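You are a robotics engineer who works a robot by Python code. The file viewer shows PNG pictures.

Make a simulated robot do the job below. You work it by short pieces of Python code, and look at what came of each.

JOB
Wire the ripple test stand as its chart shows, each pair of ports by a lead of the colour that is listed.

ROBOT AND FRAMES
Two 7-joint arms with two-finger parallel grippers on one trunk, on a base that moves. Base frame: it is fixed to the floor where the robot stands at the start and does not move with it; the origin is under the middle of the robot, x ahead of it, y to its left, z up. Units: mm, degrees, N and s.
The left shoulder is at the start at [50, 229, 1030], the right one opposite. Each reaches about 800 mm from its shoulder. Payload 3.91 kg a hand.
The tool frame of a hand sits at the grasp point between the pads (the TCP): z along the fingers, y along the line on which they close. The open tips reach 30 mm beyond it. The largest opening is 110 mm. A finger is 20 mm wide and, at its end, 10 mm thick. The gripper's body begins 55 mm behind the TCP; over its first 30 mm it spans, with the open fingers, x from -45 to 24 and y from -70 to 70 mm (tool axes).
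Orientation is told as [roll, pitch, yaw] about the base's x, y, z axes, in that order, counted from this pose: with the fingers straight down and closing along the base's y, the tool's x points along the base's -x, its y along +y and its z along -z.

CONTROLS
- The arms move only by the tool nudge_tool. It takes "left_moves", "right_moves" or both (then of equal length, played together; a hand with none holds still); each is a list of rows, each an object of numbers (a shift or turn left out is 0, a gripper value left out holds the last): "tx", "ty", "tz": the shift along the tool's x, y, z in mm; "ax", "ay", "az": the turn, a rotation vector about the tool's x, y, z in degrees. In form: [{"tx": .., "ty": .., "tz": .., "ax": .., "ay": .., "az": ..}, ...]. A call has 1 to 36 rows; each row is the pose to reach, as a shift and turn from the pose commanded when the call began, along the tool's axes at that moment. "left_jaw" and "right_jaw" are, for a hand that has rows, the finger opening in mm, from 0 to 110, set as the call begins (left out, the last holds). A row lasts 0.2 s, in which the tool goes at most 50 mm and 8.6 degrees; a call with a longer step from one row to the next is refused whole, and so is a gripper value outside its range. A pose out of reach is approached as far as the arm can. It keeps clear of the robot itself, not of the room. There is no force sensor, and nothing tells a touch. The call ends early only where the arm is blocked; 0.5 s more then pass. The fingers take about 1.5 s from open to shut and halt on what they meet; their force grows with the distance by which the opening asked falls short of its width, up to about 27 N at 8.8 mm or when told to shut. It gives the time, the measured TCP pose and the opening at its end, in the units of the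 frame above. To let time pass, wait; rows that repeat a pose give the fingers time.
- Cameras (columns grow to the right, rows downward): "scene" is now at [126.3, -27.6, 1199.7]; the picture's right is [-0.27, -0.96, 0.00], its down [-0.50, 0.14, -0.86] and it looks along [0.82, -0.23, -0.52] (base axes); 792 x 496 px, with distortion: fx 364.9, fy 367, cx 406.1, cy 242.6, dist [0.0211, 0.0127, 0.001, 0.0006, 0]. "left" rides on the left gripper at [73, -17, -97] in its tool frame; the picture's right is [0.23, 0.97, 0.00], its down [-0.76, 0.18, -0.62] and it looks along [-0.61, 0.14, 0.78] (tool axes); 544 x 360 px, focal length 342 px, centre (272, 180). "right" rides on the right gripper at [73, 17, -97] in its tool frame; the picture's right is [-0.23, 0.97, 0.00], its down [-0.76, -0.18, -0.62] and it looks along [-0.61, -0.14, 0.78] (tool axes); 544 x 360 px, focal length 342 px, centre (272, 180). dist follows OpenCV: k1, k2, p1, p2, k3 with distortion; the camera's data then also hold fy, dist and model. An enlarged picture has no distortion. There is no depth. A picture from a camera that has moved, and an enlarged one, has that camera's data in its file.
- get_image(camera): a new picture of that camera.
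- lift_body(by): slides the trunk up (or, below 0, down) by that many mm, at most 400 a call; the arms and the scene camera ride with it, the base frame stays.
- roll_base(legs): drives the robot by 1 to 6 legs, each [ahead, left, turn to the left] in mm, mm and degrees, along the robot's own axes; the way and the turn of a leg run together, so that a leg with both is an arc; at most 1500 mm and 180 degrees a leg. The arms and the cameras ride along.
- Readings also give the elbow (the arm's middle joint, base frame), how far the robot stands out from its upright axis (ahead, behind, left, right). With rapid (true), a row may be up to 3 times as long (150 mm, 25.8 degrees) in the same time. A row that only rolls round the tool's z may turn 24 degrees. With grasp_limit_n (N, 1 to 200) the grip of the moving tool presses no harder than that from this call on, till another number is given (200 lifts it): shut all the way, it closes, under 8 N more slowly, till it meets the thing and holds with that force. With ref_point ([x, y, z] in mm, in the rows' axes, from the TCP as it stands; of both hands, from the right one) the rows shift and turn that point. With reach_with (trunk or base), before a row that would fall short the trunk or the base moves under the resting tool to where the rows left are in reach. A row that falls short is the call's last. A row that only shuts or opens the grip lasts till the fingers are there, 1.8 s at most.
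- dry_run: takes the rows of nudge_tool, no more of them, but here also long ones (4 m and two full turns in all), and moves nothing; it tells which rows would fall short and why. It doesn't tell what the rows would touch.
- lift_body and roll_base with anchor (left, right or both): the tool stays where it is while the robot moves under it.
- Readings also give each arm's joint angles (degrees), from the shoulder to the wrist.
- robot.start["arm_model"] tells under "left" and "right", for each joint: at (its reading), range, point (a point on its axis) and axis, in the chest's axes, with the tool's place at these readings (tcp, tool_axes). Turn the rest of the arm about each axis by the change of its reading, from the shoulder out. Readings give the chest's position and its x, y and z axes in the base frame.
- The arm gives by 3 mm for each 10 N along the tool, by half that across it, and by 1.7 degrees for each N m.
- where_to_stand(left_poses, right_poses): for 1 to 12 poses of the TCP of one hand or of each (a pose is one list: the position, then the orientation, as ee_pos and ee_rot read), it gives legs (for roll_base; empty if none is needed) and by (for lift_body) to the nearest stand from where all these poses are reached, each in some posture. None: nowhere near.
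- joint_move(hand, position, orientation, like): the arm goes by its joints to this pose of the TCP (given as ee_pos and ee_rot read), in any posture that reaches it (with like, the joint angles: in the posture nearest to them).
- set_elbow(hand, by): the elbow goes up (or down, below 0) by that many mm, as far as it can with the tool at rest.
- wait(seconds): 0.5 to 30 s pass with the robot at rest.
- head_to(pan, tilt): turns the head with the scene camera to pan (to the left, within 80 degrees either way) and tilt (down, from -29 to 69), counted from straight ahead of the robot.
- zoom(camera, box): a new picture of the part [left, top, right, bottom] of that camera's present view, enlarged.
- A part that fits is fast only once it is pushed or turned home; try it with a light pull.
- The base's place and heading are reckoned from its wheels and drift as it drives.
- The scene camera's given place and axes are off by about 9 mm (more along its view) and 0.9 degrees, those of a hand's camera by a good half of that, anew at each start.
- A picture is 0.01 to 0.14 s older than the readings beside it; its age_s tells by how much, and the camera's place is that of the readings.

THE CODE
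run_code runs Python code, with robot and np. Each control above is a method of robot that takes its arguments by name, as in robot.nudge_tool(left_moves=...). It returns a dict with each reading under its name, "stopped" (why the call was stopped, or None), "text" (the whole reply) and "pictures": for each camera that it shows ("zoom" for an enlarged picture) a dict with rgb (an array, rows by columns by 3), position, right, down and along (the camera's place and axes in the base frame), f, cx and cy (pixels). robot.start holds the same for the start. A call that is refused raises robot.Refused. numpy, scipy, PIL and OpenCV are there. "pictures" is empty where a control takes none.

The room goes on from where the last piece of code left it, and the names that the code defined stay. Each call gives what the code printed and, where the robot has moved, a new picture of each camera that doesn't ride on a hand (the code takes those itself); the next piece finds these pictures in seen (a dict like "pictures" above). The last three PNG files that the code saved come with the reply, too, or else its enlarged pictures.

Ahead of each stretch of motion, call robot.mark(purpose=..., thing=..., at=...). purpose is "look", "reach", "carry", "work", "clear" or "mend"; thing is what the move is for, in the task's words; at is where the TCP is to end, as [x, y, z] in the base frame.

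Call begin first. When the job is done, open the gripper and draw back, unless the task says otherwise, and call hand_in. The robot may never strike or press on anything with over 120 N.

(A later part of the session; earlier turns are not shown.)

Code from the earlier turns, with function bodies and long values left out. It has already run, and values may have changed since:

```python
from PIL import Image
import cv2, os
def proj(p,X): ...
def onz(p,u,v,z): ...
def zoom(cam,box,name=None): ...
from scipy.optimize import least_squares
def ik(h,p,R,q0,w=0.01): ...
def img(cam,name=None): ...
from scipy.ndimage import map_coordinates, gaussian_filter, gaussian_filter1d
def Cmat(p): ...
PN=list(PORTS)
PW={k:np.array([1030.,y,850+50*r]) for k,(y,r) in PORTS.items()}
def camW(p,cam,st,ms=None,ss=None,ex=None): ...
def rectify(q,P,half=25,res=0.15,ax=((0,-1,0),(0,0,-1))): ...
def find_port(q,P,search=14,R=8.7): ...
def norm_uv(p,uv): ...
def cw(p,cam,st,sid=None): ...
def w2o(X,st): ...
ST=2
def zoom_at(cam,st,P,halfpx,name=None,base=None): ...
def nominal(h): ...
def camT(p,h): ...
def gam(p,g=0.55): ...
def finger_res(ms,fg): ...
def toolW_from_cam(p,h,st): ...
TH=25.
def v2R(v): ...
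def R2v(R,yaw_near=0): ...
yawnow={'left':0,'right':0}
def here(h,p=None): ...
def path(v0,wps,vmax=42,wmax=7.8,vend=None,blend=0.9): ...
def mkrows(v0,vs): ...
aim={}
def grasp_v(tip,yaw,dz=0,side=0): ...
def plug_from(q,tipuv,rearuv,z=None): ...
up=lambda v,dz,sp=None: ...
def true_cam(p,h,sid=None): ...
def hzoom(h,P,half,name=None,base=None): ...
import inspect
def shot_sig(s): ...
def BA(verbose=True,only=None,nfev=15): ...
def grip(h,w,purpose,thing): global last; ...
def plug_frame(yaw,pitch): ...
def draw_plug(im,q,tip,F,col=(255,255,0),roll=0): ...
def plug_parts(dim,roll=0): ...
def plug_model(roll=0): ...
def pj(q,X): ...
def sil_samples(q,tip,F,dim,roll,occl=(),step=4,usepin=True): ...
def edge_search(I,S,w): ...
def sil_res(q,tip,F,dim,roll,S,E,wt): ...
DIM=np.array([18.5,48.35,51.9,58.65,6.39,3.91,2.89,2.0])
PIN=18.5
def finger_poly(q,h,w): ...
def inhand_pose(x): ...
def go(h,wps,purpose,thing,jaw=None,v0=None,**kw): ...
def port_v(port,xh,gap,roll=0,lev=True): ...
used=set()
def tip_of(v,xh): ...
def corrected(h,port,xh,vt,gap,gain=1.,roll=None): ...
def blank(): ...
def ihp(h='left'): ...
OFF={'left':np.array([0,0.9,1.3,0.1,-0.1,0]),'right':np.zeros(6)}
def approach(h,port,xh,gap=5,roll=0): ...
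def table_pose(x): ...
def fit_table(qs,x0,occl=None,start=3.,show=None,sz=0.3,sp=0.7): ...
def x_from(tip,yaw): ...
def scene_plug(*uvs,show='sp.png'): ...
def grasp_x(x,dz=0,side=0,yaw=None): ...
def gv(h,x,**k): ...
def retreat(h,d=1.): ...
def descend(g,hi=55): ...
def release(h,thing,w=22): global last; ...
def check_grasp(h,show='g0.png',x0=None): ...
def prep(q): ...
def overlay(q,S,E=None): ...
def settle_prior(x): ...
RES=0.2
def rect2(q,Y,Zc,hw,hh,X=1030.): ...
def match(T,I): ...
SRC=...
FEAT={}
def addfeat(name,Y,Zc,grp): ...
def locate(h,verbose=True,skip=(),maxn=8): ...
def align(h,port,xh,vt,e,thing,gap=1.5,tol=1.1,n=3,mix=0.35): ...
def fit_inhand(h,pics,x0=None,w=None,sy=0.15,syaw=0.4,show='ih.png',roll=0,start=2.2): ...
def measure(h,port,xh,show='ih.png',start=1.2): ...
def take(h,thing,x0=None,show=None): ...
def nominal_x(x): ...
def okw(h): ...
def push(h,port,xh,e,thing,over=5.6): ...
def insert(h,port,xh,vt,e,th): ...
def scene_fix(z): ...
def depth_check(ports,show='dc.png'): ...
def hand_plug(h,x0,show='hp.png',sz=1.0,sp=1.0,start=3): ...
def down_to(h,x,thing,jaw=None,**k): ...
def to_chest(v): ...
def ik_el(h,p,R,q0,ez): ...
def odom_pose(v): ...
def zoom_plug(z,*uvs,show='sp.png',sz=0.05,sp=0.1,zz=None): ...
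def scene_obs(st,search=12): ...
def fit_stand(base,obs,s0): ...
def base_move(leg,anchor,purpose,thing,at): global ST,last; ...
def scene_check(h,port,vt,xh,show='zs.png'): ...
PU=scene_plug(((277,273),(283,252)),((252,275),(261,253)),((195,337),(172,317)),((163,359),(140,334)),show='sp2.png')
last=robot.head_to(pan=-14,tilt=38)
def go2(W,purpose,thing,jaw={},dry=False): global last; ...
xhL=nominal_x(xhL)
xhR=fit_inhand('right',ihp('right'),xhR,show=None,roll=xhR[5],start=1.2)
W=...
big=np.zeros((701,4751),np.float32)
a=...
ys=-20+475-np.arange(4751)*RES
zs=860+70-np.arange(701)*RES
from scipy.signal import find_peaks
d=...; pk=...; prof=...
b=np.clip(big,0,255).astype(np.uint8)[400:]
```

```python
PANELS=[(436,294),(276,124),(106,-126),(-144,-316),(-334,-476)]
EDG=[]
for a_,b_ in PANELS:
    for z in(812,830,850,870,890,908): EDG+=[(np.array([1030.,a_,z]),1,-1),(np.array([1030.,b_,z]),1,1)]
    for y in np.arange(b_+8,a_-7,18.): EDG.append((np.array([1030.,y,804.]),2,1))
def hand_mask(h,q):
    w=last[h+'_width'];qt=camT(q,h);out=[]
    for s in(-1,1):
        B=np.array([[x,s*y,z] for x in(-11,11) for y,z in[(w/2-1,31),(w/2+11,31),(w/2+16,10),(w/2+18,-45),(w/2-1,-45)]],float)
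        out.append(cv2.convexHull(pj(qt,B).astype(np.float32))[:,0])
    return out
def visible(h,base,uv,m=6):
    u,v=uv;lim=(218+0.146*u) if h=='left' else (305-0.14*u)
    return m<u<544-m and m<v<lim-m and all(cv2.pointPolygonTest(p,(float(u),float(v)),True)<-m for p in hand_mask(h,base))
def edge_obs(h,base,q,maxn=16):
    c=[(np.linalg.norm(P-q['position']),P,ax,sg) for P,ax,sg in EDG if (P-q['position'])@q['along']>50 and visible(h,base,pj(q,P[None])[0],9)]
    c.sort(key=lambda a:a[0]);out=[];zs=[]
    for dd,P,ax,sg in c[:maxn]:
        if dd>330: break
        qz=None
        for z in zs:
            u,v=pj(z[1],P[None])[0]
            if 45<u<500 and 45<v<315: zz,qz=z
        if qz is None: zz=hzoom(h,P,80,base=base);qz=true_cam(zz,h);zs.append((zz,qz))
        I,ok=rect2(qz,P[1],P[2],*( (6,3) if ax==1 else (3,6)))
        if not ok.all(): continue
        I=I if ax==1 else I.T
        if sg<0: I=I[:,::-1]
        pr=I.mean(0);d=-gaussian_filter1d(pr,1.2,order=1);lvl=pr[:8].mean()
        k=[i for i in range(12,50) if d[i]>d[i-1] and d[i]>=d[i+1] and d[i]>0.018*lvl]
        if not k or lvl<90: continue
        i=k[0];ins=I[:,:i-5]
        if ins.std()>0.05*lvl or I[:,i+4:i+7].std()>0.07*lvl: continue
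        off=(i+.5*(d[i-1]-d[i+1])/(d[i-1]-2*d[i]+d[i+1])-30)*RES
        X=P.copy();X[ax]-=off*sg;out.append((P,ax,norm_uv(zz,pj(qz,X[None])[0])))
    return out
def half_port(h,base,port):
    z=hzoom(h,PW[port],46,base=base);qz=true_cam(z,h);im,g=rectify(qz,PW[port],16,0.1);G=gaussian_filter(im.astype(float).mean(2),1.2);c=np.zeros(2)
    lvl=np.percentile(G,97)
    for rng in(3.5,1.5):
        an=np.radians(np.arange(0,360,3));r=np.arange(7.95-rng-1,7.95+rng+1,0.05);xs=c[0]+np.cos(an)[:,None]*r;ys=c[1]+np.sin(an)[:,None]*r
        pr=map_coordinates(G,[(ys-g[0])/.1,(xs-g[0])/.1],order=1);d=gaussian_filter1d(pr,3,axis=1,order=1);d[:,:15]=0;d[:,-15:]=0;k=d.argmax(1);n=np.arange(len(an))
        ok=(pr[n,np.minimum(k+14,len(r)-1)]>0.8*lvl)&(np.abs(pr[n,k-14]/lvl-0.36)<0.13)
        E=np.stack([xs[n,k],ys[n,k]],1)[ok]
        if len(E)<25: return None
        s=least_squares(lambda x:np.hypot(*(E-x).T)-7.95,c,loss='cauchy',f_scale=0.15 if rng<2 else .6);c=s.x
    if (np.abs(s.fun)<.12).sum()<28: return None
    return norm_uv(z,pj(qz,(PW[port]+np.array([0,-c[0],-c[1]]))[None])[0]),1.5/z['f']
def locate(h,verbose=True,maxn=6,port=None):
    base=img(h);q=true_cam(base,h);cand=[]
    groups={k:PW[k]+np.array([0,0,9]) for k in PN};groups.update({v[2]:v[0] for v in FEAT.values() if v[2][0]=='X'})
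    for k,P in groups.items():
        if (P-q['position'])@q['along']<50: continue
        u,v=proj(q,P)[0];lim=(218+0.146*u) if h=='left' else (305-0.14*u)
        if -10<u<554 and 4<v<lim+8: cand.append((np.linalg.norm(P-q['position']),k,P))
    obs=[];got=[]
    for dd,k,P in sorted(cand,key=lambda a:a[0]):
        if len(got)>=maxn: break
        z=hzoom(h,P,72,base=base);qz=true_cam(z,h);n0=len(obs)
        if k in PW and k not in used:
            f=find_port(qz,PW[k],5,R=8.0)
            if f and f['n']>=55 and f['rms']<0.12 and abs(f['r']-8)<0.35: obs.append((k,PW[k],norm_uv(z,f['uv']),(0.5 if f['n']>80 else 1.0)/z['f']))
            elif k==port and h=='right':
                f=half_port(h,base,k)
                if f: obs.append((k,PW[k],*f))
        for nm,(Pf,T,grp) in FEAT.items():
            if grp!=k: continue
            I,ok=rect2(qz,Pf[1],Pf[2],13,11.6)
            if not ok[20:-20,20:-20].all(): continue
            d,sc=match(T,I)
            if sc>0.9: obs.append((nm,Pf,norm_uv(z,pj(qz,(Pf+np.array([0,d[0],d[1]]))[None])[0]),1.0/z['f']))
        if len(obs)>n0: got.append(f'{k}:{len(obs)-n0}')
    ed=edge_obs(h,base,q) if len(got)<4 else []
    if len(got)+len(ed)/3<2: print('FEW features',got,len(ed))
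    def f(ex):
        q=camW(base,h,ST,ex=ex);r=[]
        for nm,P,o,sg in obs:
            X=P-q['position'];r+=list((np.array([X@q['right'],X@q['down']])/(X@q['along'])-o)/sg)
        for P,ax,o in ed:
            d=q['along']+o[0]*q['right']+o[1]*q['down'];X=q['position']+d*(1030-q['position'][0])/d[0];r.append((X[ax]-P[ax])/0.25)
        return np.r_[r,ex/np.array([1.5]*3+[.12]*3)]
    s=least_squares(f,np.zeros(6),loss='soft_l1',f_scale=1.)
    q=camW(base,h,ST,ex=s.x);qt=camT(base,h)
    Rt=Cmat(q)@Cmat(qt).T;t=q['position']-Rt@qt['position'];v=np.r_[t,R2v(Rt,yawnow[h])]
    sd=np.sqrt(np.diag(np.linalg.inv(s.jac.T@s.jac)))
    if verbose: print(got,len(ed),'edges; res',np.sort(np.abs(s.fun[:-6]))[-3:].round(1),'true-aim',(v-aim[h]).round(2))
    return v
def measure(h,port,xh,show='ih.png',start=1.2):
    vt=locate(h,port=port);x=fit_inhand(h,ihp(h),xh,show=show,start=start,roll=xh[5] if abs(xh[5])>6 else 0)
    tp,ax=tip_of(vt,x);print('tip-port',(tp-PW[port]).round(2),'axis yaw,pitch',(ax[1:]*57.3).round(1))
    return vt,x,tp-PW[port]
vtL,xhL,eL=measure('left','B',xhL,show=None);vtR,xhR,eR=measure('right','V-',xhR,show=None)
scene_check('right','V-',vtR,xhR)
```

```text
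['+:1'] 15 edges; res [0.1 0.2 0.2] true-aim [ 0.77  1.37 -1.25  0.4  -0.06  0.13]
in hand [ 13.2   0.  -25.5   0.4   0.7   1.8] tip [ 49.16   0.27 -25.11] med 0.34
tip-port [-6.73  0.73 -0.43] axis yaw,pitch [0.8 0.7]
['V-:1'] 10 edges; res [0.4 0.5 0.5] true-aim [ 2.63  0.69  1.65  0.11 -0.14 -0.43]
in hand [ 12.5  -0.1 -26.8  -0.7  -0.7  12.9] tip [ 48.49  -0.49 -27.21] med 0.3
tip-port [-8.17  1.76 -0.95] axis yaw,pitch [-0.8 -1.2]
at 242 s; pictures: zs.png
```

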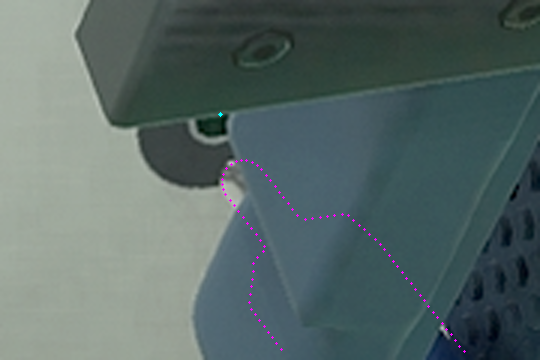

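```python
OFF['left']=np.array([0.3,1.4,-0.7,0.15,0.05,0])
vtL,xhL,eL=insert('left','B',xhL,vtL,eL,'second yellow lead into RIPPLE SOURCE B')
OFF['right']=np.array([1.8,-0.2,1.7,0.15,0,0])
xhR[3]=-0.3
t=port_v('V-',xhR,2.0)-(0.5*OFF['right']+0.5*(vtR-aim['right']))*[1,1,1,1,1,0]
go('right',[np.r_[t,2.5]],'carry','blue lead into DATA LOGGER V-')
vtR,xhR,eR=measure('right','V-',xhR,show=None)
def pin_view(h,port,vt,xh,show='pv.png'):
    z=zoom(h,[245,140,336,200]);q=camT(z,h);k=2
    im=cv2.resize(gam(z,.7)[60:300,100:400],None,fx=k,fy=k,interpolation=cv2.INTER_CUBIC)
    qq=dict(q);qq.update(f=q['f']*k,cx=(q['cx']-100)*k,cy=(q['cy']-60)*k,rgb=im)
    for s in sil_samples(qq,*inhand_pose(xh),DIM,xh[5],step=9): cv2.circle(im,(int(s[6]),int(s[7])),1,(255,0,255),-1)
    R=v2R(vt)
    for r in(2.5,8):
        a=np.radians(np.arange(0,360,12));C=(PW[port]+np.c_[0*a,r*np.cos(a),r*np.sin(a)]-vt[:3])@R
        for u in pj(qq,C): cv2.circle(im,(int(u[0]),int(u[1])),1,(0,255,255),-1)
    Image.fromarray(im).save(show)
pin_view('right','V-',vtR,xhR)
```

```text
5 rows; at [978.2 334.6 871.   -0.1  24.5   0.1] err [-0.9  1.2 -0.5  0.1  0.1  0.1] w 10.6 q [108.9, 64.0, -114.9, 69.2, 99.0, -61.3, 2.6] chest z 1021.9
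['+:1'] 15 edges; res [0.2 0.3 0.3] true-aim [-0.17  0.91 -0.49  0.12  0.17  0.22]
in hand [ 13.1   0.  -25.5   0.3   0.8   2.6] tip [ 49.08   0.22 -25.04] med 0.27
tip-port [-2.14 -0.53  0.61] axis yaw,pitch [0.2 0.2]
9 rows; at [1000.1  334.6  871.9   -0.1   23.6    0.2] err [-5.3  0.8  0.7  0.1 -0.7  0.2] w 10.6 q [108.4, 58.0, -117.6, 60.6, 104.6, -61.0, -1.4] chest z 1020.7
['X4:1', '+:1', 'A:1', 'X0:1'] 0 edges; res [0.1 0.2 0.3] true-aim [-5.26  1.31  0.23  0.14 -0.72  0.16]
in hand [ 13.9   0.2 -26.1   0.1   0.7   3. ] tip [ 49.91   0.28 -25.66] med 0.34
tip-port [19.41  0.3  -0.49] axis yaw,pitch [-0.  -0.7]
depth by hand travel 18.61
HOME
5 rows; at [ 977.  -440.3  873.1   -0.1   25.6   -0. ] err [ 0.  -0.2  3.2 -0.  -0.2 -0. ] w 11.3 q [111.3, 50.0, -115.1, 96.5, 83.1, -62.5, 49.6] chest z 1020.7
['V-:1'] 10 edges; res [0.3 0.4 0.6] true-aim [ 0.86  0.31  2.68  0.02 -0.18 -0.13]
in hand [ 11.7   0.1 -26.1  -0.3  -0.4  11.2] tip [ 47.66  -0.03 -26.35] med 0.35
tip-port [-4.24  0.14  1.76] axis yaw,pitch [-0.4  0.2]
at 247 s; pictures: scene, ih.png, pv.png
```

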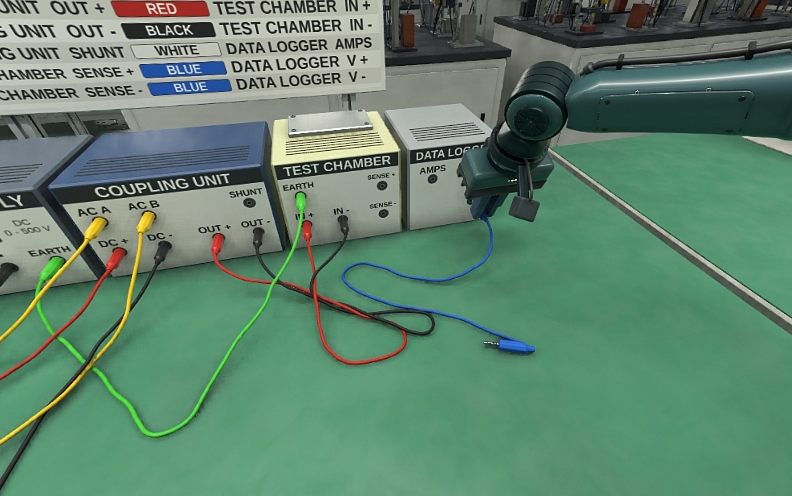

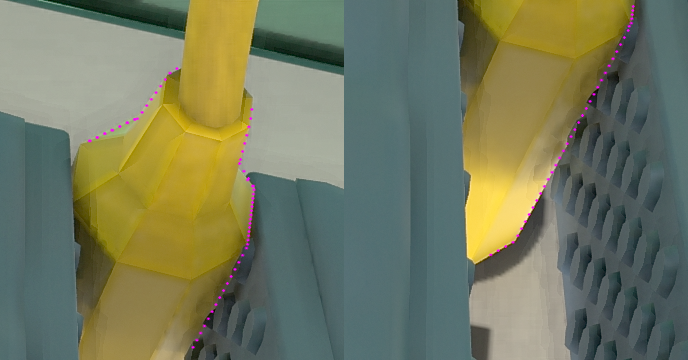

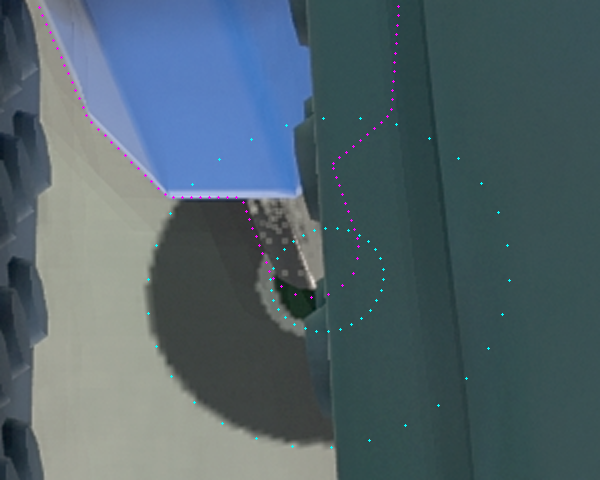

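```python
t=aim['right'].copy();t[0]+=2.8;t[2]-=1.5;t[1]-=0.1
go('right',[np.r_[t,2.5]],'carry','blue lead into DATA LOGGER V-')
vtR,xhR,eR=measure('right','V-',xhR,show=None,start=0.6)
if np.hypot(eR[1],eR[2])<1.1:
    t=aim['right'].copy();t[1:3]-=0.7*eR[1:3];t[0]+=-eR[0]+7
    go('right',[np.r_[t,2.5]],'work','blue lead into DATA LOGGER V-')
    vtR,x2,eR=measure('right','V-',xhR,show=None,start=0.35)
pin_view('right','V-',vtR,xhR)
```

```text
3 rows; at [ 980.6 -440.6  870.2   -0.1   25.6    0.1] err [ 0.9 -0.4  1.8  0.  -0.2  0.1] w 11.3 q [110.8, 49.6, -115.1, 95.6, 83.2, -62.1, 49.2] chest z 1020.7
['V-:1'] 9 edges; res [0.4 0.5 1. ] true-aim [ 1.46 -0.18  1.69  0.05 -0.18 -0.08]
in hand [ 11.4   0.2 -25.9  -0.2  -0.5  10.9] tip [ 47.38   0.05 -26.23] med 0.38
tip-port [-1.12 -0.33 -0.62] axis yaw,pitch [-0.3  0. ]
5 rows; at [ 986.9 -439.5  871.3   -0.2   26.    -0.2] err [-1.   0.5  2.4 -0.   0.2 -0.2] w 10.9 q [110.3, 48.6, -114.7, 93.8, 83.3, -61.9, 48.5] chest z 1020.7
['V-:1'] 9 edges; res [0.3 0.4 0.7] true-aim [ 0.56 -0.22  2.15 -0.04  0.17 -0.32]
in hand [ 13.2   0.  -26.6   0.4  -0.4   8.2] tip [ 49.19   0.27 -26.88] med 0.46
tip-port [ 8.08 -0.1  -0.04] axis yaw,pitch [0.2 0.5]
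at 249 s; pictures: scene, pv.png
```

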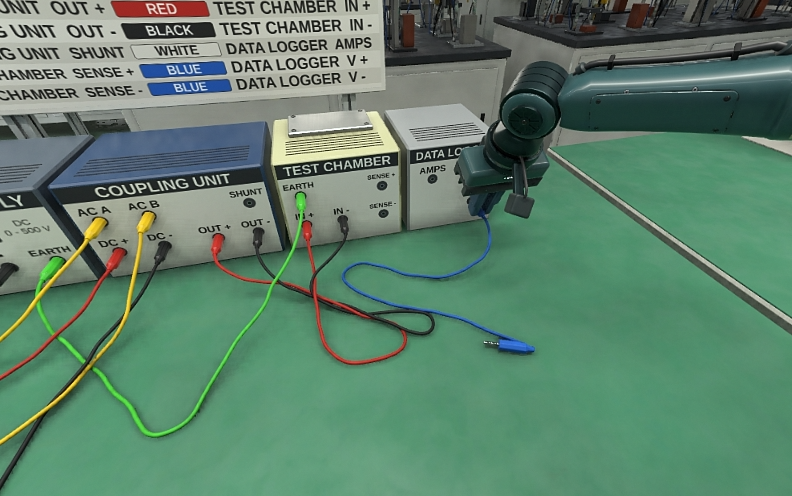

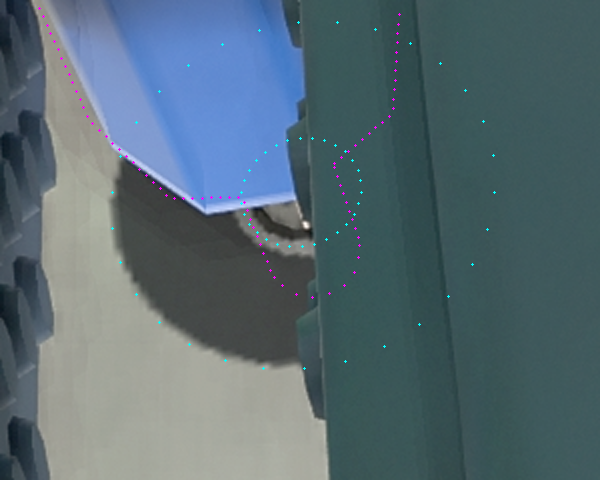

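```python
x0=np.array([12.,0,-26.1,0,0,0]);xhR=fit_inhand('right',ihp('right'),x0,show=None,start=1.2)
e=tip_of(vtR,xhR)[0]-PW['V-'];print(e)
t=aim['right'].copy();t[0]+=PIN-e[0]+5.0
go('right',[np.r_[t,4.5]],'work','blue lead into DATA LOGGER V-')
vtR,x2,eR=measure('right','V-',xhR,start=0.35);print('depth',(tip_of(vtR,xhR)[0]-PW['V-'])[0])
W1=zoom('scene',[440,300,572,383],'w1.png')
```

```text
in hand [ 12.7   0.1 -26.2   0.4  -1.    2.6] tip [ 48.69   0.37 -26.77] med 0.27
[7.57 0.01 0.06]
6 rows; at [ 999.1 -440.3  870.7   -0.    25.4   -0.1] err [-4.7 -0.3  1.8  0.1 -0.4 -0.1] w 10.9 q [109.1, 46.8, -113.9, 90.1, 84.9, -62.1, 46.0] chest z 1021.6
FEW features [] 3
[] 3 edges; res [0.  0.2 0.2] true-aim [-4.91 -0.39  1.78  0.09 -0.41 -0.13]
in hand [ 13.3  -0.  -26.6   0.2  -0.1   0.9] tip [ 49.33   0.09 -26.64] med 0.25
tip-port [18.41 -0.25 -0.67] axis yaw,pitch [0.1 0.3]
depth 17.765126683388644
at 250 s; pictures: scene, ih.png, w1.png
```

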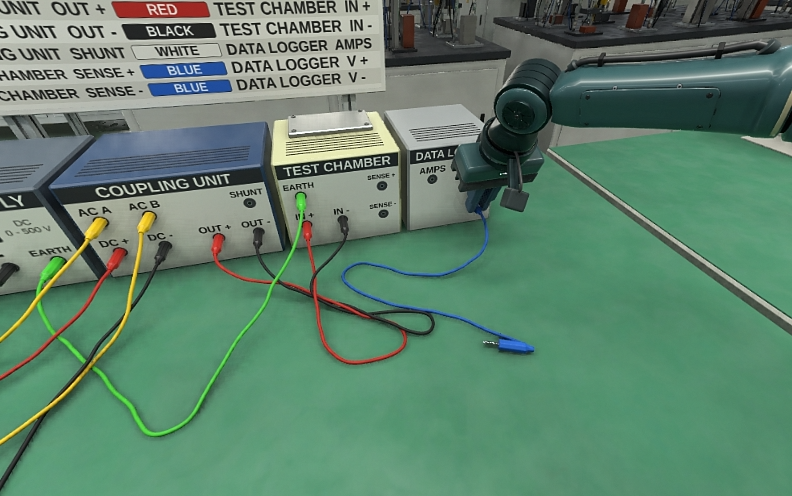

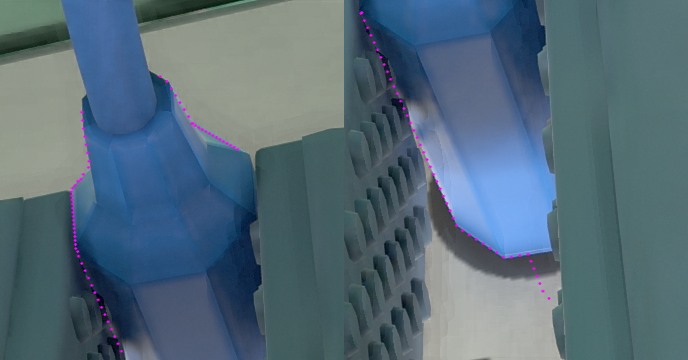

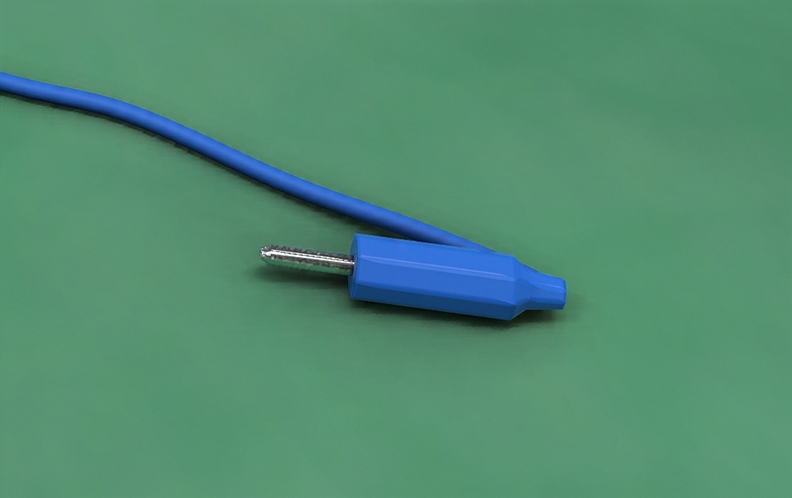

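```python
used.add('V-')
PB=zoom_plug(W1,((259,254),(566,293)));xb=PB[0];tb,Fb=table_pose(xb);qW=cw(W1,'scene',ST)
for uv in[(470,246),(400,223),(330,198),(260,170),(190,140),(120,111)]:
    X=onz(qW,*uv,802.5)-tb;print('cable s,lat',(-X@Fb[:,0]).round(1),(X@Fb[:,1]).round(1))
yb=xb[3];J=tb-58.6*Fb[:,0]
def about_J(yaw,back,z,tilt):
    d=plug_frame(yaw,0)[:2,0];return np.r_[J[:2]+d*(58.6-back)-OFF['right'][:2]*0.7,z,yaw,tilt,0]
gp=about_J(yb,12.5,830.8,20);print(J,gp)
go('right',[retreat('right'),np.r_[920,-430,915,20,TH,0],up(gp,50),gp,about_J(yb+33,12.5,831,20),about_J(yb+66,12.5,831,20),about_J(yb+66,48,830.5,25)],'reach','blue',dry=True)
gl=gv('left',PU[0]);print(gl)
go('left',[retreat('left'),np.r_[915,345,945,-30,TH,0],up(gl,70),gl],'reach','blue',dry=True)
```

```text
len 58.7 plug tip [ 787.2 -358.5  806. ] yaw,pitch,roll [65.7  0.  -3.3] z 806.0 med 0.06
cable s,lat 42.3 -11.5
cable s,lat 28.8 -14.9
cable s,lat 15.0 -19.0
cable s,lat 0.8 -23.9
cable s,lat -13.6 -29.5
cable s,lat -28.5 -34.9
[ 763.15 -411.93  806.  ] [ 780.82 -369.76  830.8    65.75   20.      0.  ]
23 rows: every row is in reach
[ 838.25  382.32  832.4  -138.08   25.      0.  ]
23 rows: every row is in reach
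at 250 s; pictures: scene, sp.png
```

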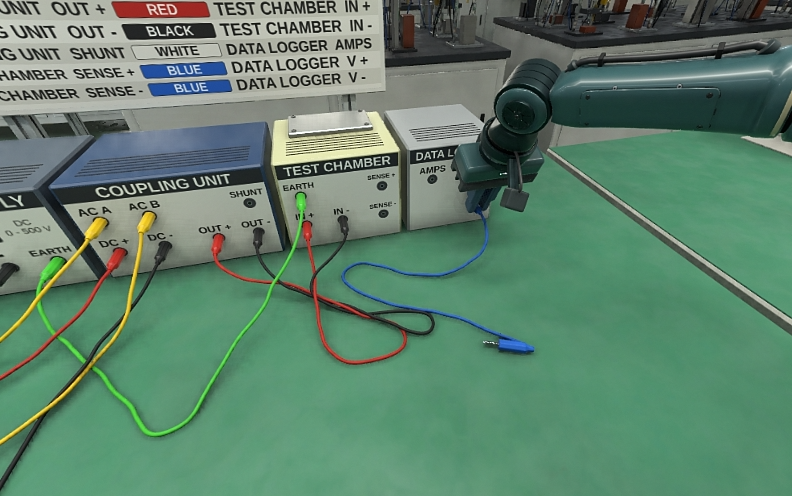

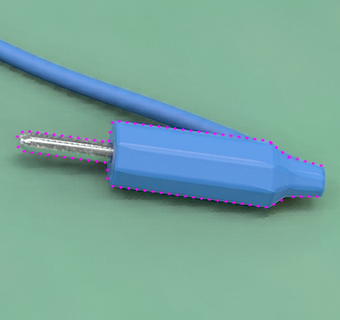

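```python
arg={}
for h in('left','right'):
    t=aim[h].copy();t[0]-=4.0;arg[h+'_moves']=mkrows(aim[h],[t]);arg[h+'_jaw']=22;aim[h]=t
robot.mark(purpose='clear',thing='yellow and blue leads',at=last['right_ee_pos'])
last=robot.nudge_tool(**arg);print(last['left_width'],last['right_width'])
if min(last['left_width'],last['right_width'])<18: last=robot.wait(seconds=0.5)
go2({'right':[retreat('right'),np.r_[920,-430,915,20,TH,0],up(gp,55),up(gp,26,20)],'left':[retreat('left'),np.r_[915,345,945,-30,TH,0],up(gl,75),up(gl,40,22)]},'reach','blue leads',jaw={'left':26})
xr=hand_plug('right',xb,show='hp.png');xl=hand_plug('left',PU[0],show='hp2.png')
depth_check(['V-','TE','ACA','ACB','DC+'])
```

```text
21.7 21.9
right 23 rows; err [ 1.4 -1.5  2.7 -0.  -0.1 -0.3] w 21.9 [113.8, 67.4, -111.9, 129.9, 98.5, -64.7, -5.1]
left 23 rows; err [-0.7  2.9 -1.7  0.2  0.1 -0. ] w 26.0 [103.1, 59.2, -112.0, 40.3, 112.0, -111.6, -157.2]
plug tip [ 786.4 -360.6  809. ] yaw,pitch,roll [66.   0.2 -0.4] z 808.9 med 0.07
plug tip [803.1 353.2 805.9] yaw,pitch,roll [-138.2   -0.4   -0.7] z 806.2 med 0.13
offset from flush {'V-': np.float64(0.0), 'TE': np.float64(0.1), 'ACA': np.float64(0.4), 'ACB': np.float64(-0.0), 'DC+': np.float64(0.1)}
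at 257 s; pictures: scene, hp.png, hp2.png, dc.png
```

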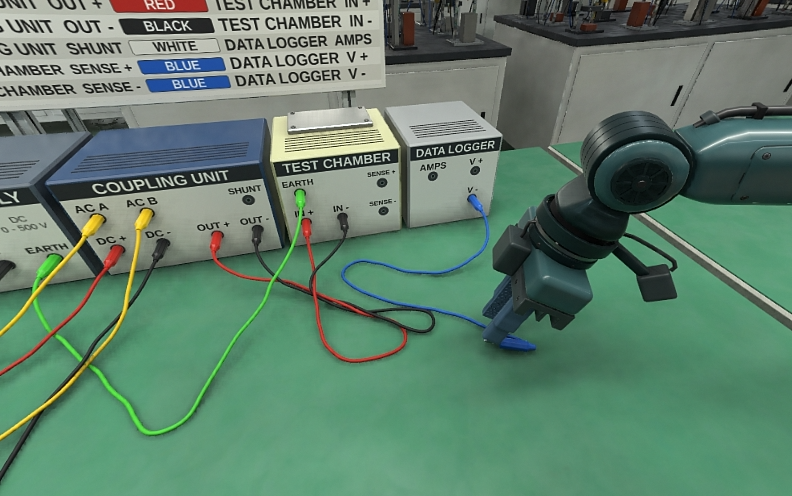

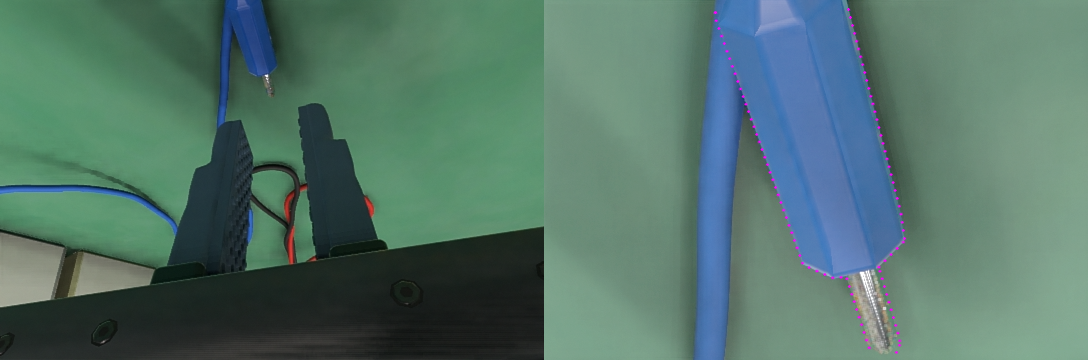

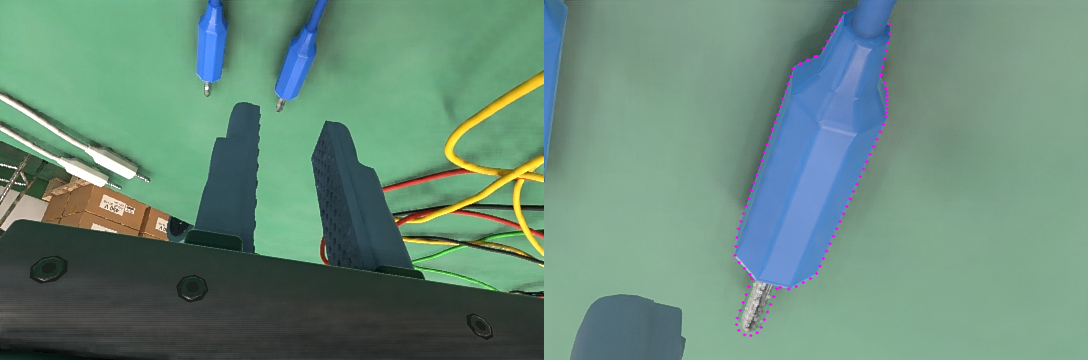

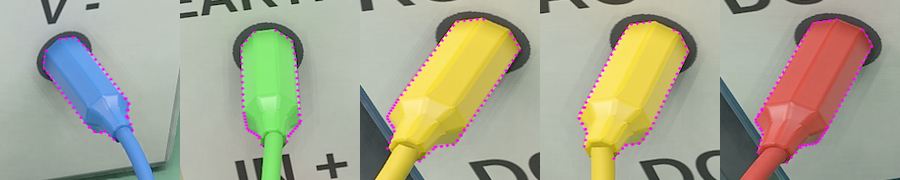

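```python
OFF['right']=np.array([1.4,-1.0,2.0,0.1,0,0])
gp=about_J(yb,12.5,830.3,20)
go('right',[up(gp,10,16),np.r_[gp,8]],'reach','blue lead, second plug',jaw=12)
Gr=zoom('right',[174,50,344,162],'g0.png')
grip('right',0,'reach','blue lead, second plug')
if last['right_width']<4:
    go('right',[about_J(yb+d_,12.5,831.8,20) for d_ in(14,28,42,56,68)],'work','blue lead, second plug')
H=img('right','h.png');W1=zoom('scene',[440,300,600,400],'w1.png')
```

```text
5 rows; at [ 783.4 -371.   831.8   65.7   19.9   -0.2] err [ 2.3 -1.8  1.5 -0.1 -0.1 -0.2] w 12.0 q [109.9, 66.9, -113.6, 130.0, 93.7, -61.3, -4.3] chest z 1016.3
jaw 2.4 None
11 rows; at [ 731.3 -378.5  833.   133.9   19.6   -0.1] err [ 1.  -0.6  1.2  0.2 -0.4 -0.1] w 2.4 q [104.9, 64.4, -109.0, 125.7, 111.4, -76.6, -76.8] chest z 1021.5
at 261 s; pictures: scene, g0.png, h.png, w1.png
```

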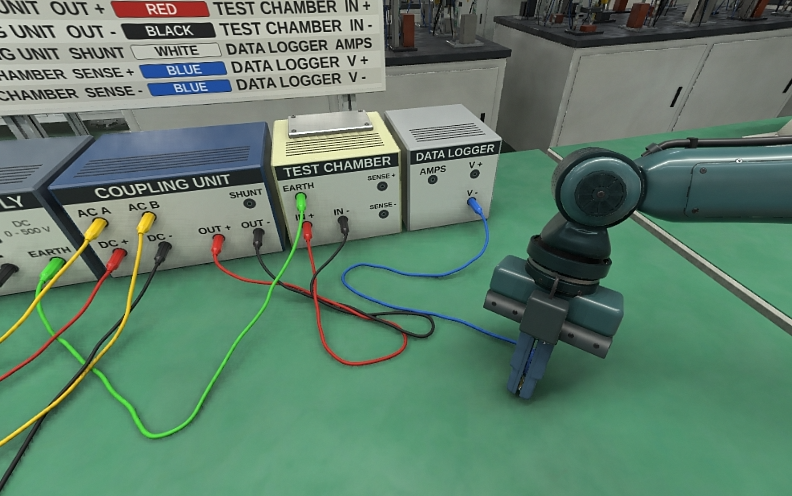

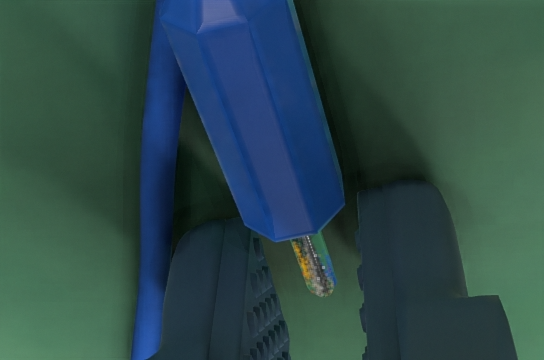

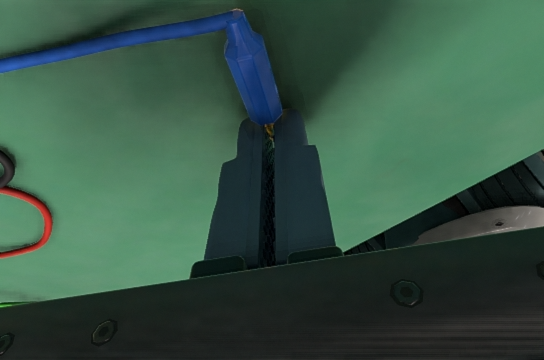

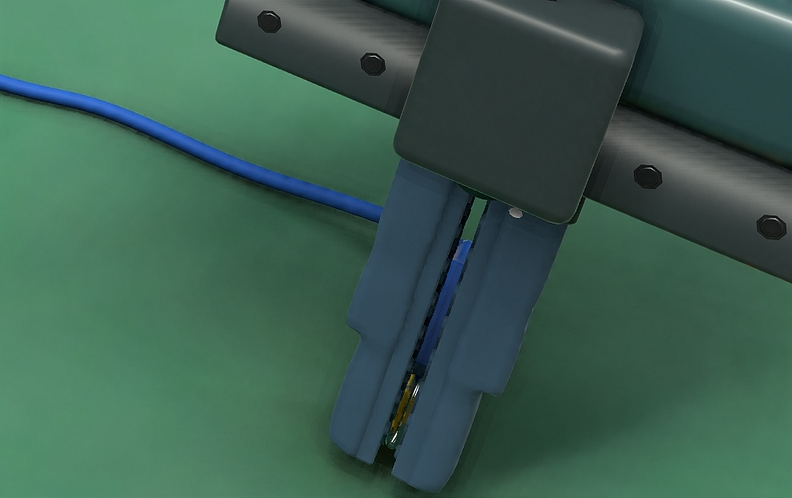

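```python
grip('right',22,'reach','blue lead, second plug')
x=hand_plug('right',x_from(aim['right'][:2]+OFF['right'][:2]*.7+12.5*plug_frame(yb+68,0)[:2,0],yb+68),sz=2,sp=1)
v=here('right');t,F=table_pose(x);d=F[:2,0]/np.linalg.norm(F[:2,0])
g=aim['right'].copy();g[:2]+=(t[:2]+2.0*d-47.5*d)-v[:2];g[4]=TH;g[2]=830.3;g[3]=x[3]
mid=(aim['right']+g)/2;mid[2]+=2
go('right',[np.r_[mid,12],np.r_[g,9]],'reach','blue lead, second plug')
x0=check_grasp('right')
```

```text
jaw 21.6 None
plug tip [ 723.4 -370.8  805.9] yaw,pitch,roll [134.   -0.8   1.3] z 806.4 med 0.06
6 rows; at [ 754.5 -404.4  832.5  134.2   24.8    0.2] err [ 0.4 -1.6  2.2  0.1 -0.2  0.2] w 21.6 q [102.5, 66.0, -108.2, 117.0, 116.5, -79.8, -87.4] chest z 1021.5
in hand [  8.4  -0.8 -24.3  -0.2  -0.5  -0.1] tip [ 44.4   -0.88 -24.61] med 0.05
at 264 s; pictures: scene, hp.png, g0.png
```

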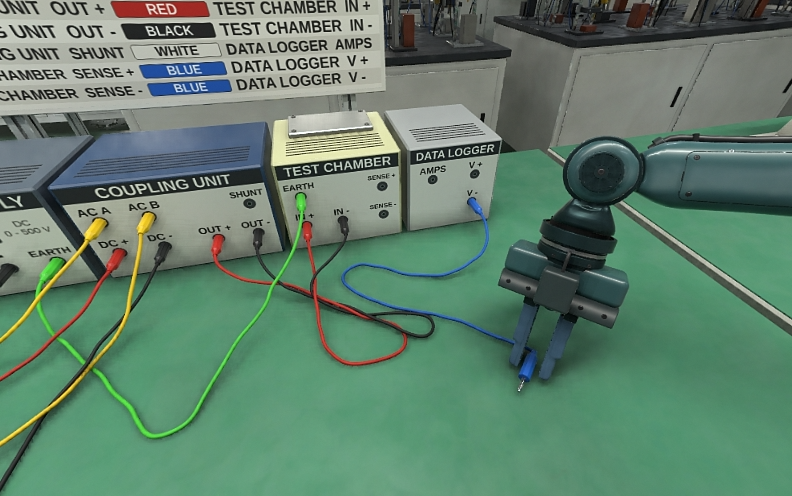

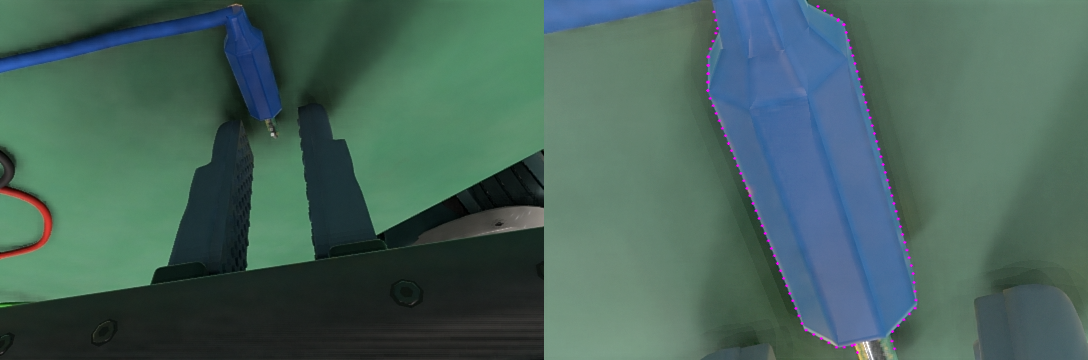

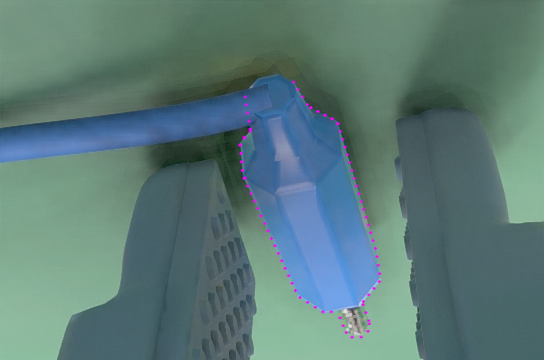

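```python
xhR=nominal_x(take('right','blue lead, second plug',x0=np.array([10.5,0,-25.7,0,0,0.])));a=aim['right']
OFF['right']=np.array([1.4,-0.1,1.9,0.05,-0.1,0])
if okw('right') and 8<xhR[0]<16:
    go('right',[np.r_[a[0]+3,a[1]+4,a[2]+50,a[3]-8,TH,0,28],np.r_[800,-325,950,62,TH,0],np.r_[912,-290,888,4,TH,0]]+approach('right','S-',xhR,gap=7.5),'carry','blue lead to TEST CHAMBER SENSE-')
    vtR,xhR,eR=measure('right','S-',xhR)
```

```text
jaw 10.8 None
in hand [  9.3   0.1 -25.1  -0.2   0.2   0. ] tip [ 45.3    0.04 -24.96] med 0.19
24 rows; at [ 976.8 -290.   870.2    0.1   25.7   -0. ] err [ 1.2  0.   1.7  0.2  0.3 -0. ] w 10.8 q [114.1, 26.7, -119.5, 93.4, 86.3, -60.2, 68.5] chest z 1020.6
['S-:1', 'IN-:2', 'V-:1'] 11 edges; res [0.3 0.4 0.8] true-aim [ 0.46  0.19  0.79  0.12  0.28 -0.19]
in hand [  9.4   0.  -25.3   0.2  -1.1  -0. ] tip [ 45.41   0.16 -26.01] med 0.25
tip-port [-8.16  0.42 -1.22] axis yaw,pitch [ 0.3 -0.5]
at 270 s; pictures: scene, ih.png
```

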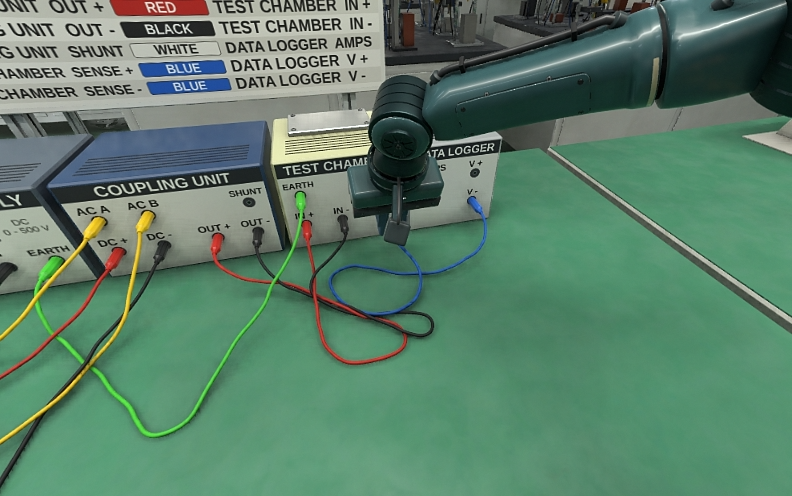

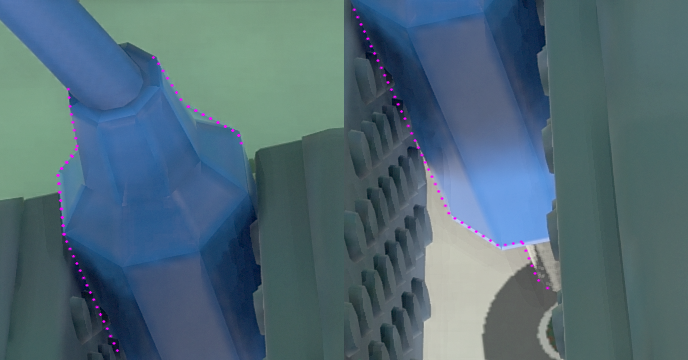

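```python
vtR,xhR,eR=insert('right','S-',xhR,vtR,eR,'blue lead into TEST CHAMBER SENSE-')
if 'S-' in used:
    release('right','blue lead')
    robot.mark(purpose='look',thing='left blue lead',at=last['right_ee_pos'])
    last=robot.head_to(pan=22,tilt=40)
```

```text
5 rows; at [ 982.5 -291.3  871.1    0.2   25.9   -0.1] err [ 0.9 -0.9  2.5  0.3 -0.2 -0.1] w 10.8 q [113.8, 26.5, -119.4, 92.3, 86.2, -60.1, 67.7] chest z 1020.6
['S-:1', 'IN-:2', 'V-:1'] 11 edges; res [0.5 0.6 0.9] true-aim [ 0.36 -0.89  2.09  0.16 -0.08 -0.35]
in hand [  9.2   0.1 -25.1   0.3  -0.2  -0.2] tip [ 45.19   0.32 -25.19] med 0.32
tip-port [-2.49 -0.8   1.3 ] axis yaw,pitch [0.4 0.8]
3 rows; at [ 983.9 -290.   868.2    0.2   26.1   -0.2] err [ 1.1 -0.4  0.8  0.3 -0.  -0.2] w 10.8 q [113.5, 26.2, -119.4, 91.9, 86.1, -60.0, 67.7] chest z 1020.6
['S-:1', 'IN-:2', 'V-:1'] 12 edges; res [0.4 0.4 0.9] true-aim [ 0.26 -0.2   1.66  0.2  -0.01 -0.34]
in hand [  9.1   0.1 -25.    0.3  -0.2  -0.3] tip [ 45.05   0.32 -25.13] med 0.3
tip-port [-1.41  0.64 -0.19] axis yaw,pitch [0.4 0.8]
9 rows; at [1002.6 -290.   870.7    0.2   25.2   -0.3] err [-5.7  0.   3.2  0.2 -0.9 -0.3] w 10.8 q [111.5, 24.2, -118.0, 85.3, 88.6, -60.9, 62.7] chest z 1020.9
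['IN-:2'] 4 edges; res [0.3 0.4 0.4] true-aim [-6.51 -0.08  3.03  0.24 -0.94 -0.28]
in hand [  9.6   0.  -25.3   0.   -0.2  -0.2] tip [ 45.65   0.04 -25.49] med 0.25
tip-port [17.52  0.08  0.22] axis yaw,pitch [ 0.2 -0.1]
depth by hand travel 16.93
at 274 s; pictures: scene, ih.png
```

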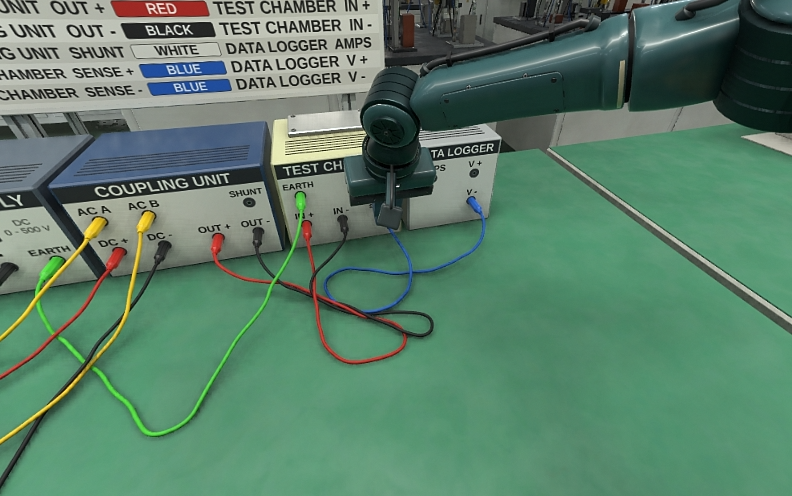

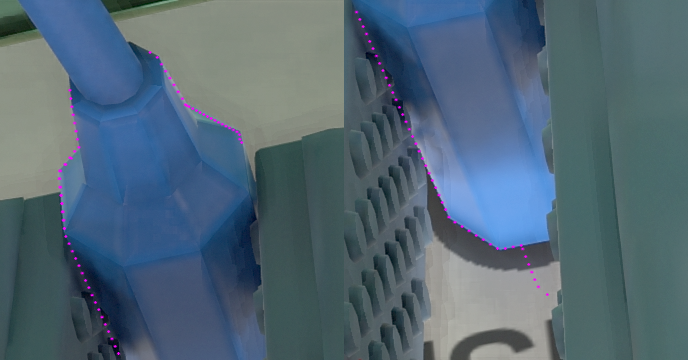

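```python
used.add('S-');release('right','blue lead')
go('right',[retreat('right'),np.r_[900,-400,945,12,TH,0],np.r_[770,-600,960,45,TH,0]],'clear','blue lead',jaw=26)
depth_check(['S-','V-','IN-','IN+'])
xl[4]=0;OFF['left']=np.array([-0.3,1.8,-0.7,0.1,0.05,0]);down_to('left',xl,'left blue lead')
x0=check_grasp('left')
```

```text
jaw 21.7 None
13 rows; at [ 770.4 -599.7  962.3   45.4   25.1    0.2] err [0.4 0.3 2.3 0.4 0.1 0.2] w 25.9 q [134.3, 98.0, -107.3, 111.7, 106.8, -94.6, -25.5] chest z 1018.9
offset from flush {'S-': np.float64(-0.1), 'V-': np.float64(0.1), 'IN-': np.float64(0.3), 'IN+': np.float64(0.2)}
5 rows; at [ 838.1  385.6  833.5 -137.8   25.2    0. ] err [-1.2  1.2  1.1  0.4  0.2  0. ] w 26.0 q [97.2, 59.1, -110.7, 39.6, 112.7, -107.1, -158.5] chest z 1018.9
in hand [ 11.8   1.2 -25.3  -0.4  -0.8   0.4] tip [ 47.82   0.97 -25.85] med 0.02
at 279 s; pictures: scene, dc.png, g0.png
```

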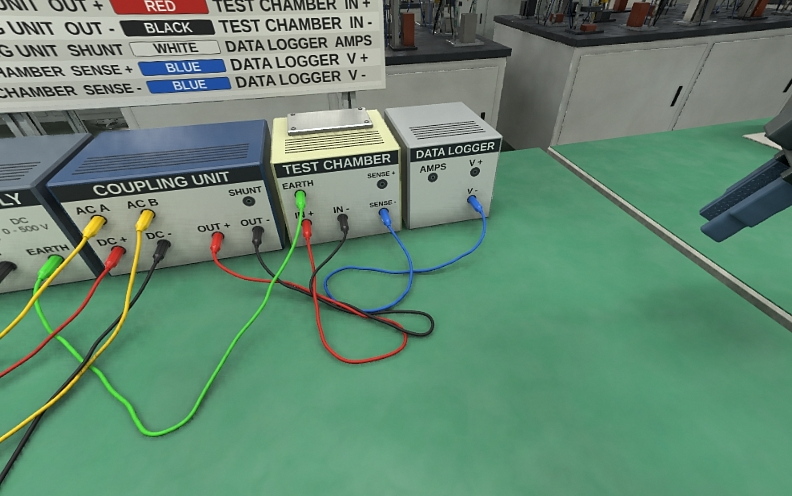

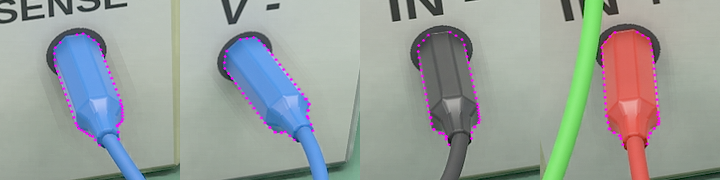

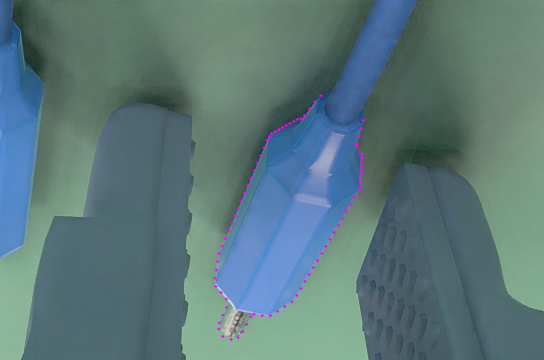

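```python
xhL=nominal_x(take('left','left blue lead'))
robot.mark(purpose='look',thing='left blue lead',at=last['left_ee_pos'])
last=robot.head_to(pan=24,tilt=41)
```

```text
jaw 10.8 None
in hand [ 13.8  -0.1 -26.8   0.1   0.5   0.7] tip [ 49.82  -0.02 -26.51] med 0.21
at 281 s; pictures: scene, 1382_zoom.png, 1383_zoom.png
```

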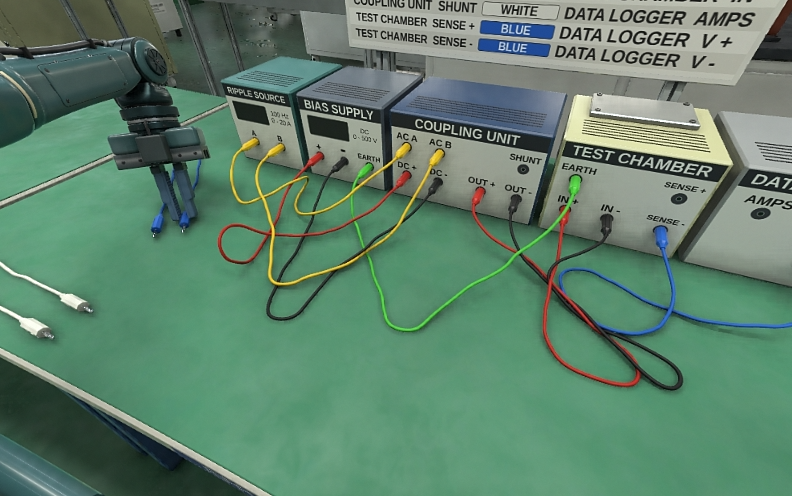

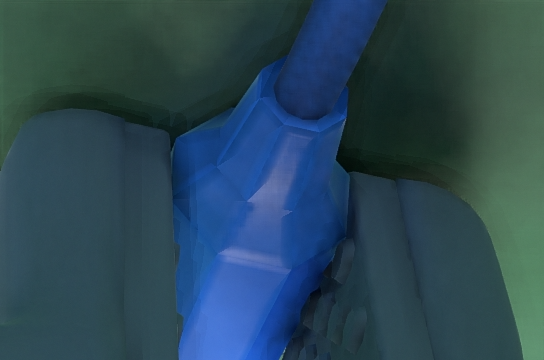

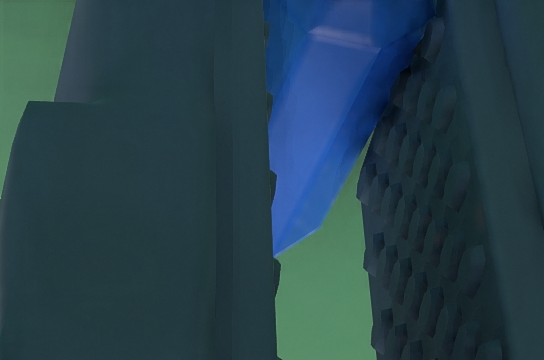

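```python
a=aim['left']
wpA=[np.r_[a[0]-4,a[1]-3,a[2]+55,a[3]+8,TH+2,0,30],np.r_[800,370,1170,-70,52,0,42],np.r_[775,375,1490,-8,92,0,40]]
wpB=[np.r_[650,40,1500,-22,95,0,30]]
wpC=[np.r_[650,10,1440,-24,92,0,22],np.r_[700,-110,1300,-25,78,0,34],np.r_[820,-240,1080,-15,45,0,40],np.r_[912,-288,935,-1,TH,0,36]]+approach('left','S+',xhL,gap=7)
go('left',wpA+wpB,'carry','blue',dry=True)
go('left',wpA+wpB+wpC,'carry','blue',dry=True)
qq=np.array(last['left_joint angles']);vs=path(a.copy(),wpA+wpB+wpC)
for i,v in enumerate(vs):
    qq,err=ik('left',*to_chest(v),qq,0.05)
    if i%5==0: print(i,v.round(),qq.round(),round(err,1))
blank()
```

```text
34 rows: left hand would fall short: row 5, 6, 7, 8, 9, 10, 11, 12, 13, 14, 15, 16, 17, 18 (row 5: joint 3, 6 at its end (1 is at the shoulder); short by 15.0 mm and 4.0 degrees; another posture of the arm reaches the last pose; with reach_with the robot looks for a place from which the rows are in reach)
58 rows: left hand would fall short: row 3, 4, 5, 6, 7, 8, 9, 22, 23, 24, 25, 26, 27, 28, 29 (row 3: joint 3, 6 at its end (1 is at the shoulder); short by 50.0 mm and 12.0 degrees; another posture of the arm reaches the last pose; with reach_with the robot looks for a place from which the rows are in reach)
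0 [ 839.  384.  841. -137.   25.    0.] [  98.   59. -111.   40.  113. -108. -157.] 0.0
5 [ 821.  377.  998. -107.   37.    0.] [ 133.   60. -146.   42.  144. -114. -126.] 16.4
10 [ 801.  370. 1167.  -71.   52.    0.] [ 156.   62. -146.   38.  159. -114.  -80.] 13.7
15 [ 787.  373. 1337.  -38.   73.    0.] [ 169.   56. -141.   30.  160.  -97.  -49.] 0.0
20 [ 769.  359. 1489.   -9.   92.    0.] [ 169.   55. -101.   41.  112.  -73.  -18.] 0.0
25 [ 718.  222. 1495.  -14.   93.    0.] [169.  60. -88.  72. 102. -75.  10.] 0.0
30 [ 666.   82. 1499.  -20.   95.    0.] [169.  53. -80.  86.  99. -76.  31.] 0.0
35 [ 654.    1. 1430.  -24.   91.    0.] [167.  53. -78. 103.  99. -74.  47.] 0.0
40 [ 699. -104. 1306.  -25.   78.    0.] [162.  44. -84. 119.  95. -70.  68.] 0.0
45 [ 780. -197. 1153.  -18.   56.    0.] [150.  22. -96. 116.  92. -69.  83.] 0.0
50 [ 868. -265. 1004.   -8.   34.    0.] [ 131.   -0. -106.   92.   97.  -69.   83.] 0.0
55 [ 966. -292.  922.   -0.   25.    0.] [ 113.  -14. -112.   57.  100.  -71.   68.] 0.0
at 281 s; pictures: scene, b.png
```

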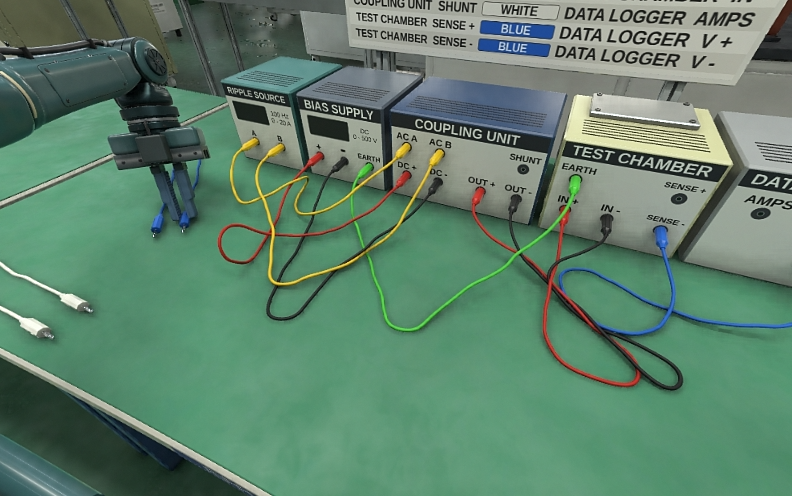

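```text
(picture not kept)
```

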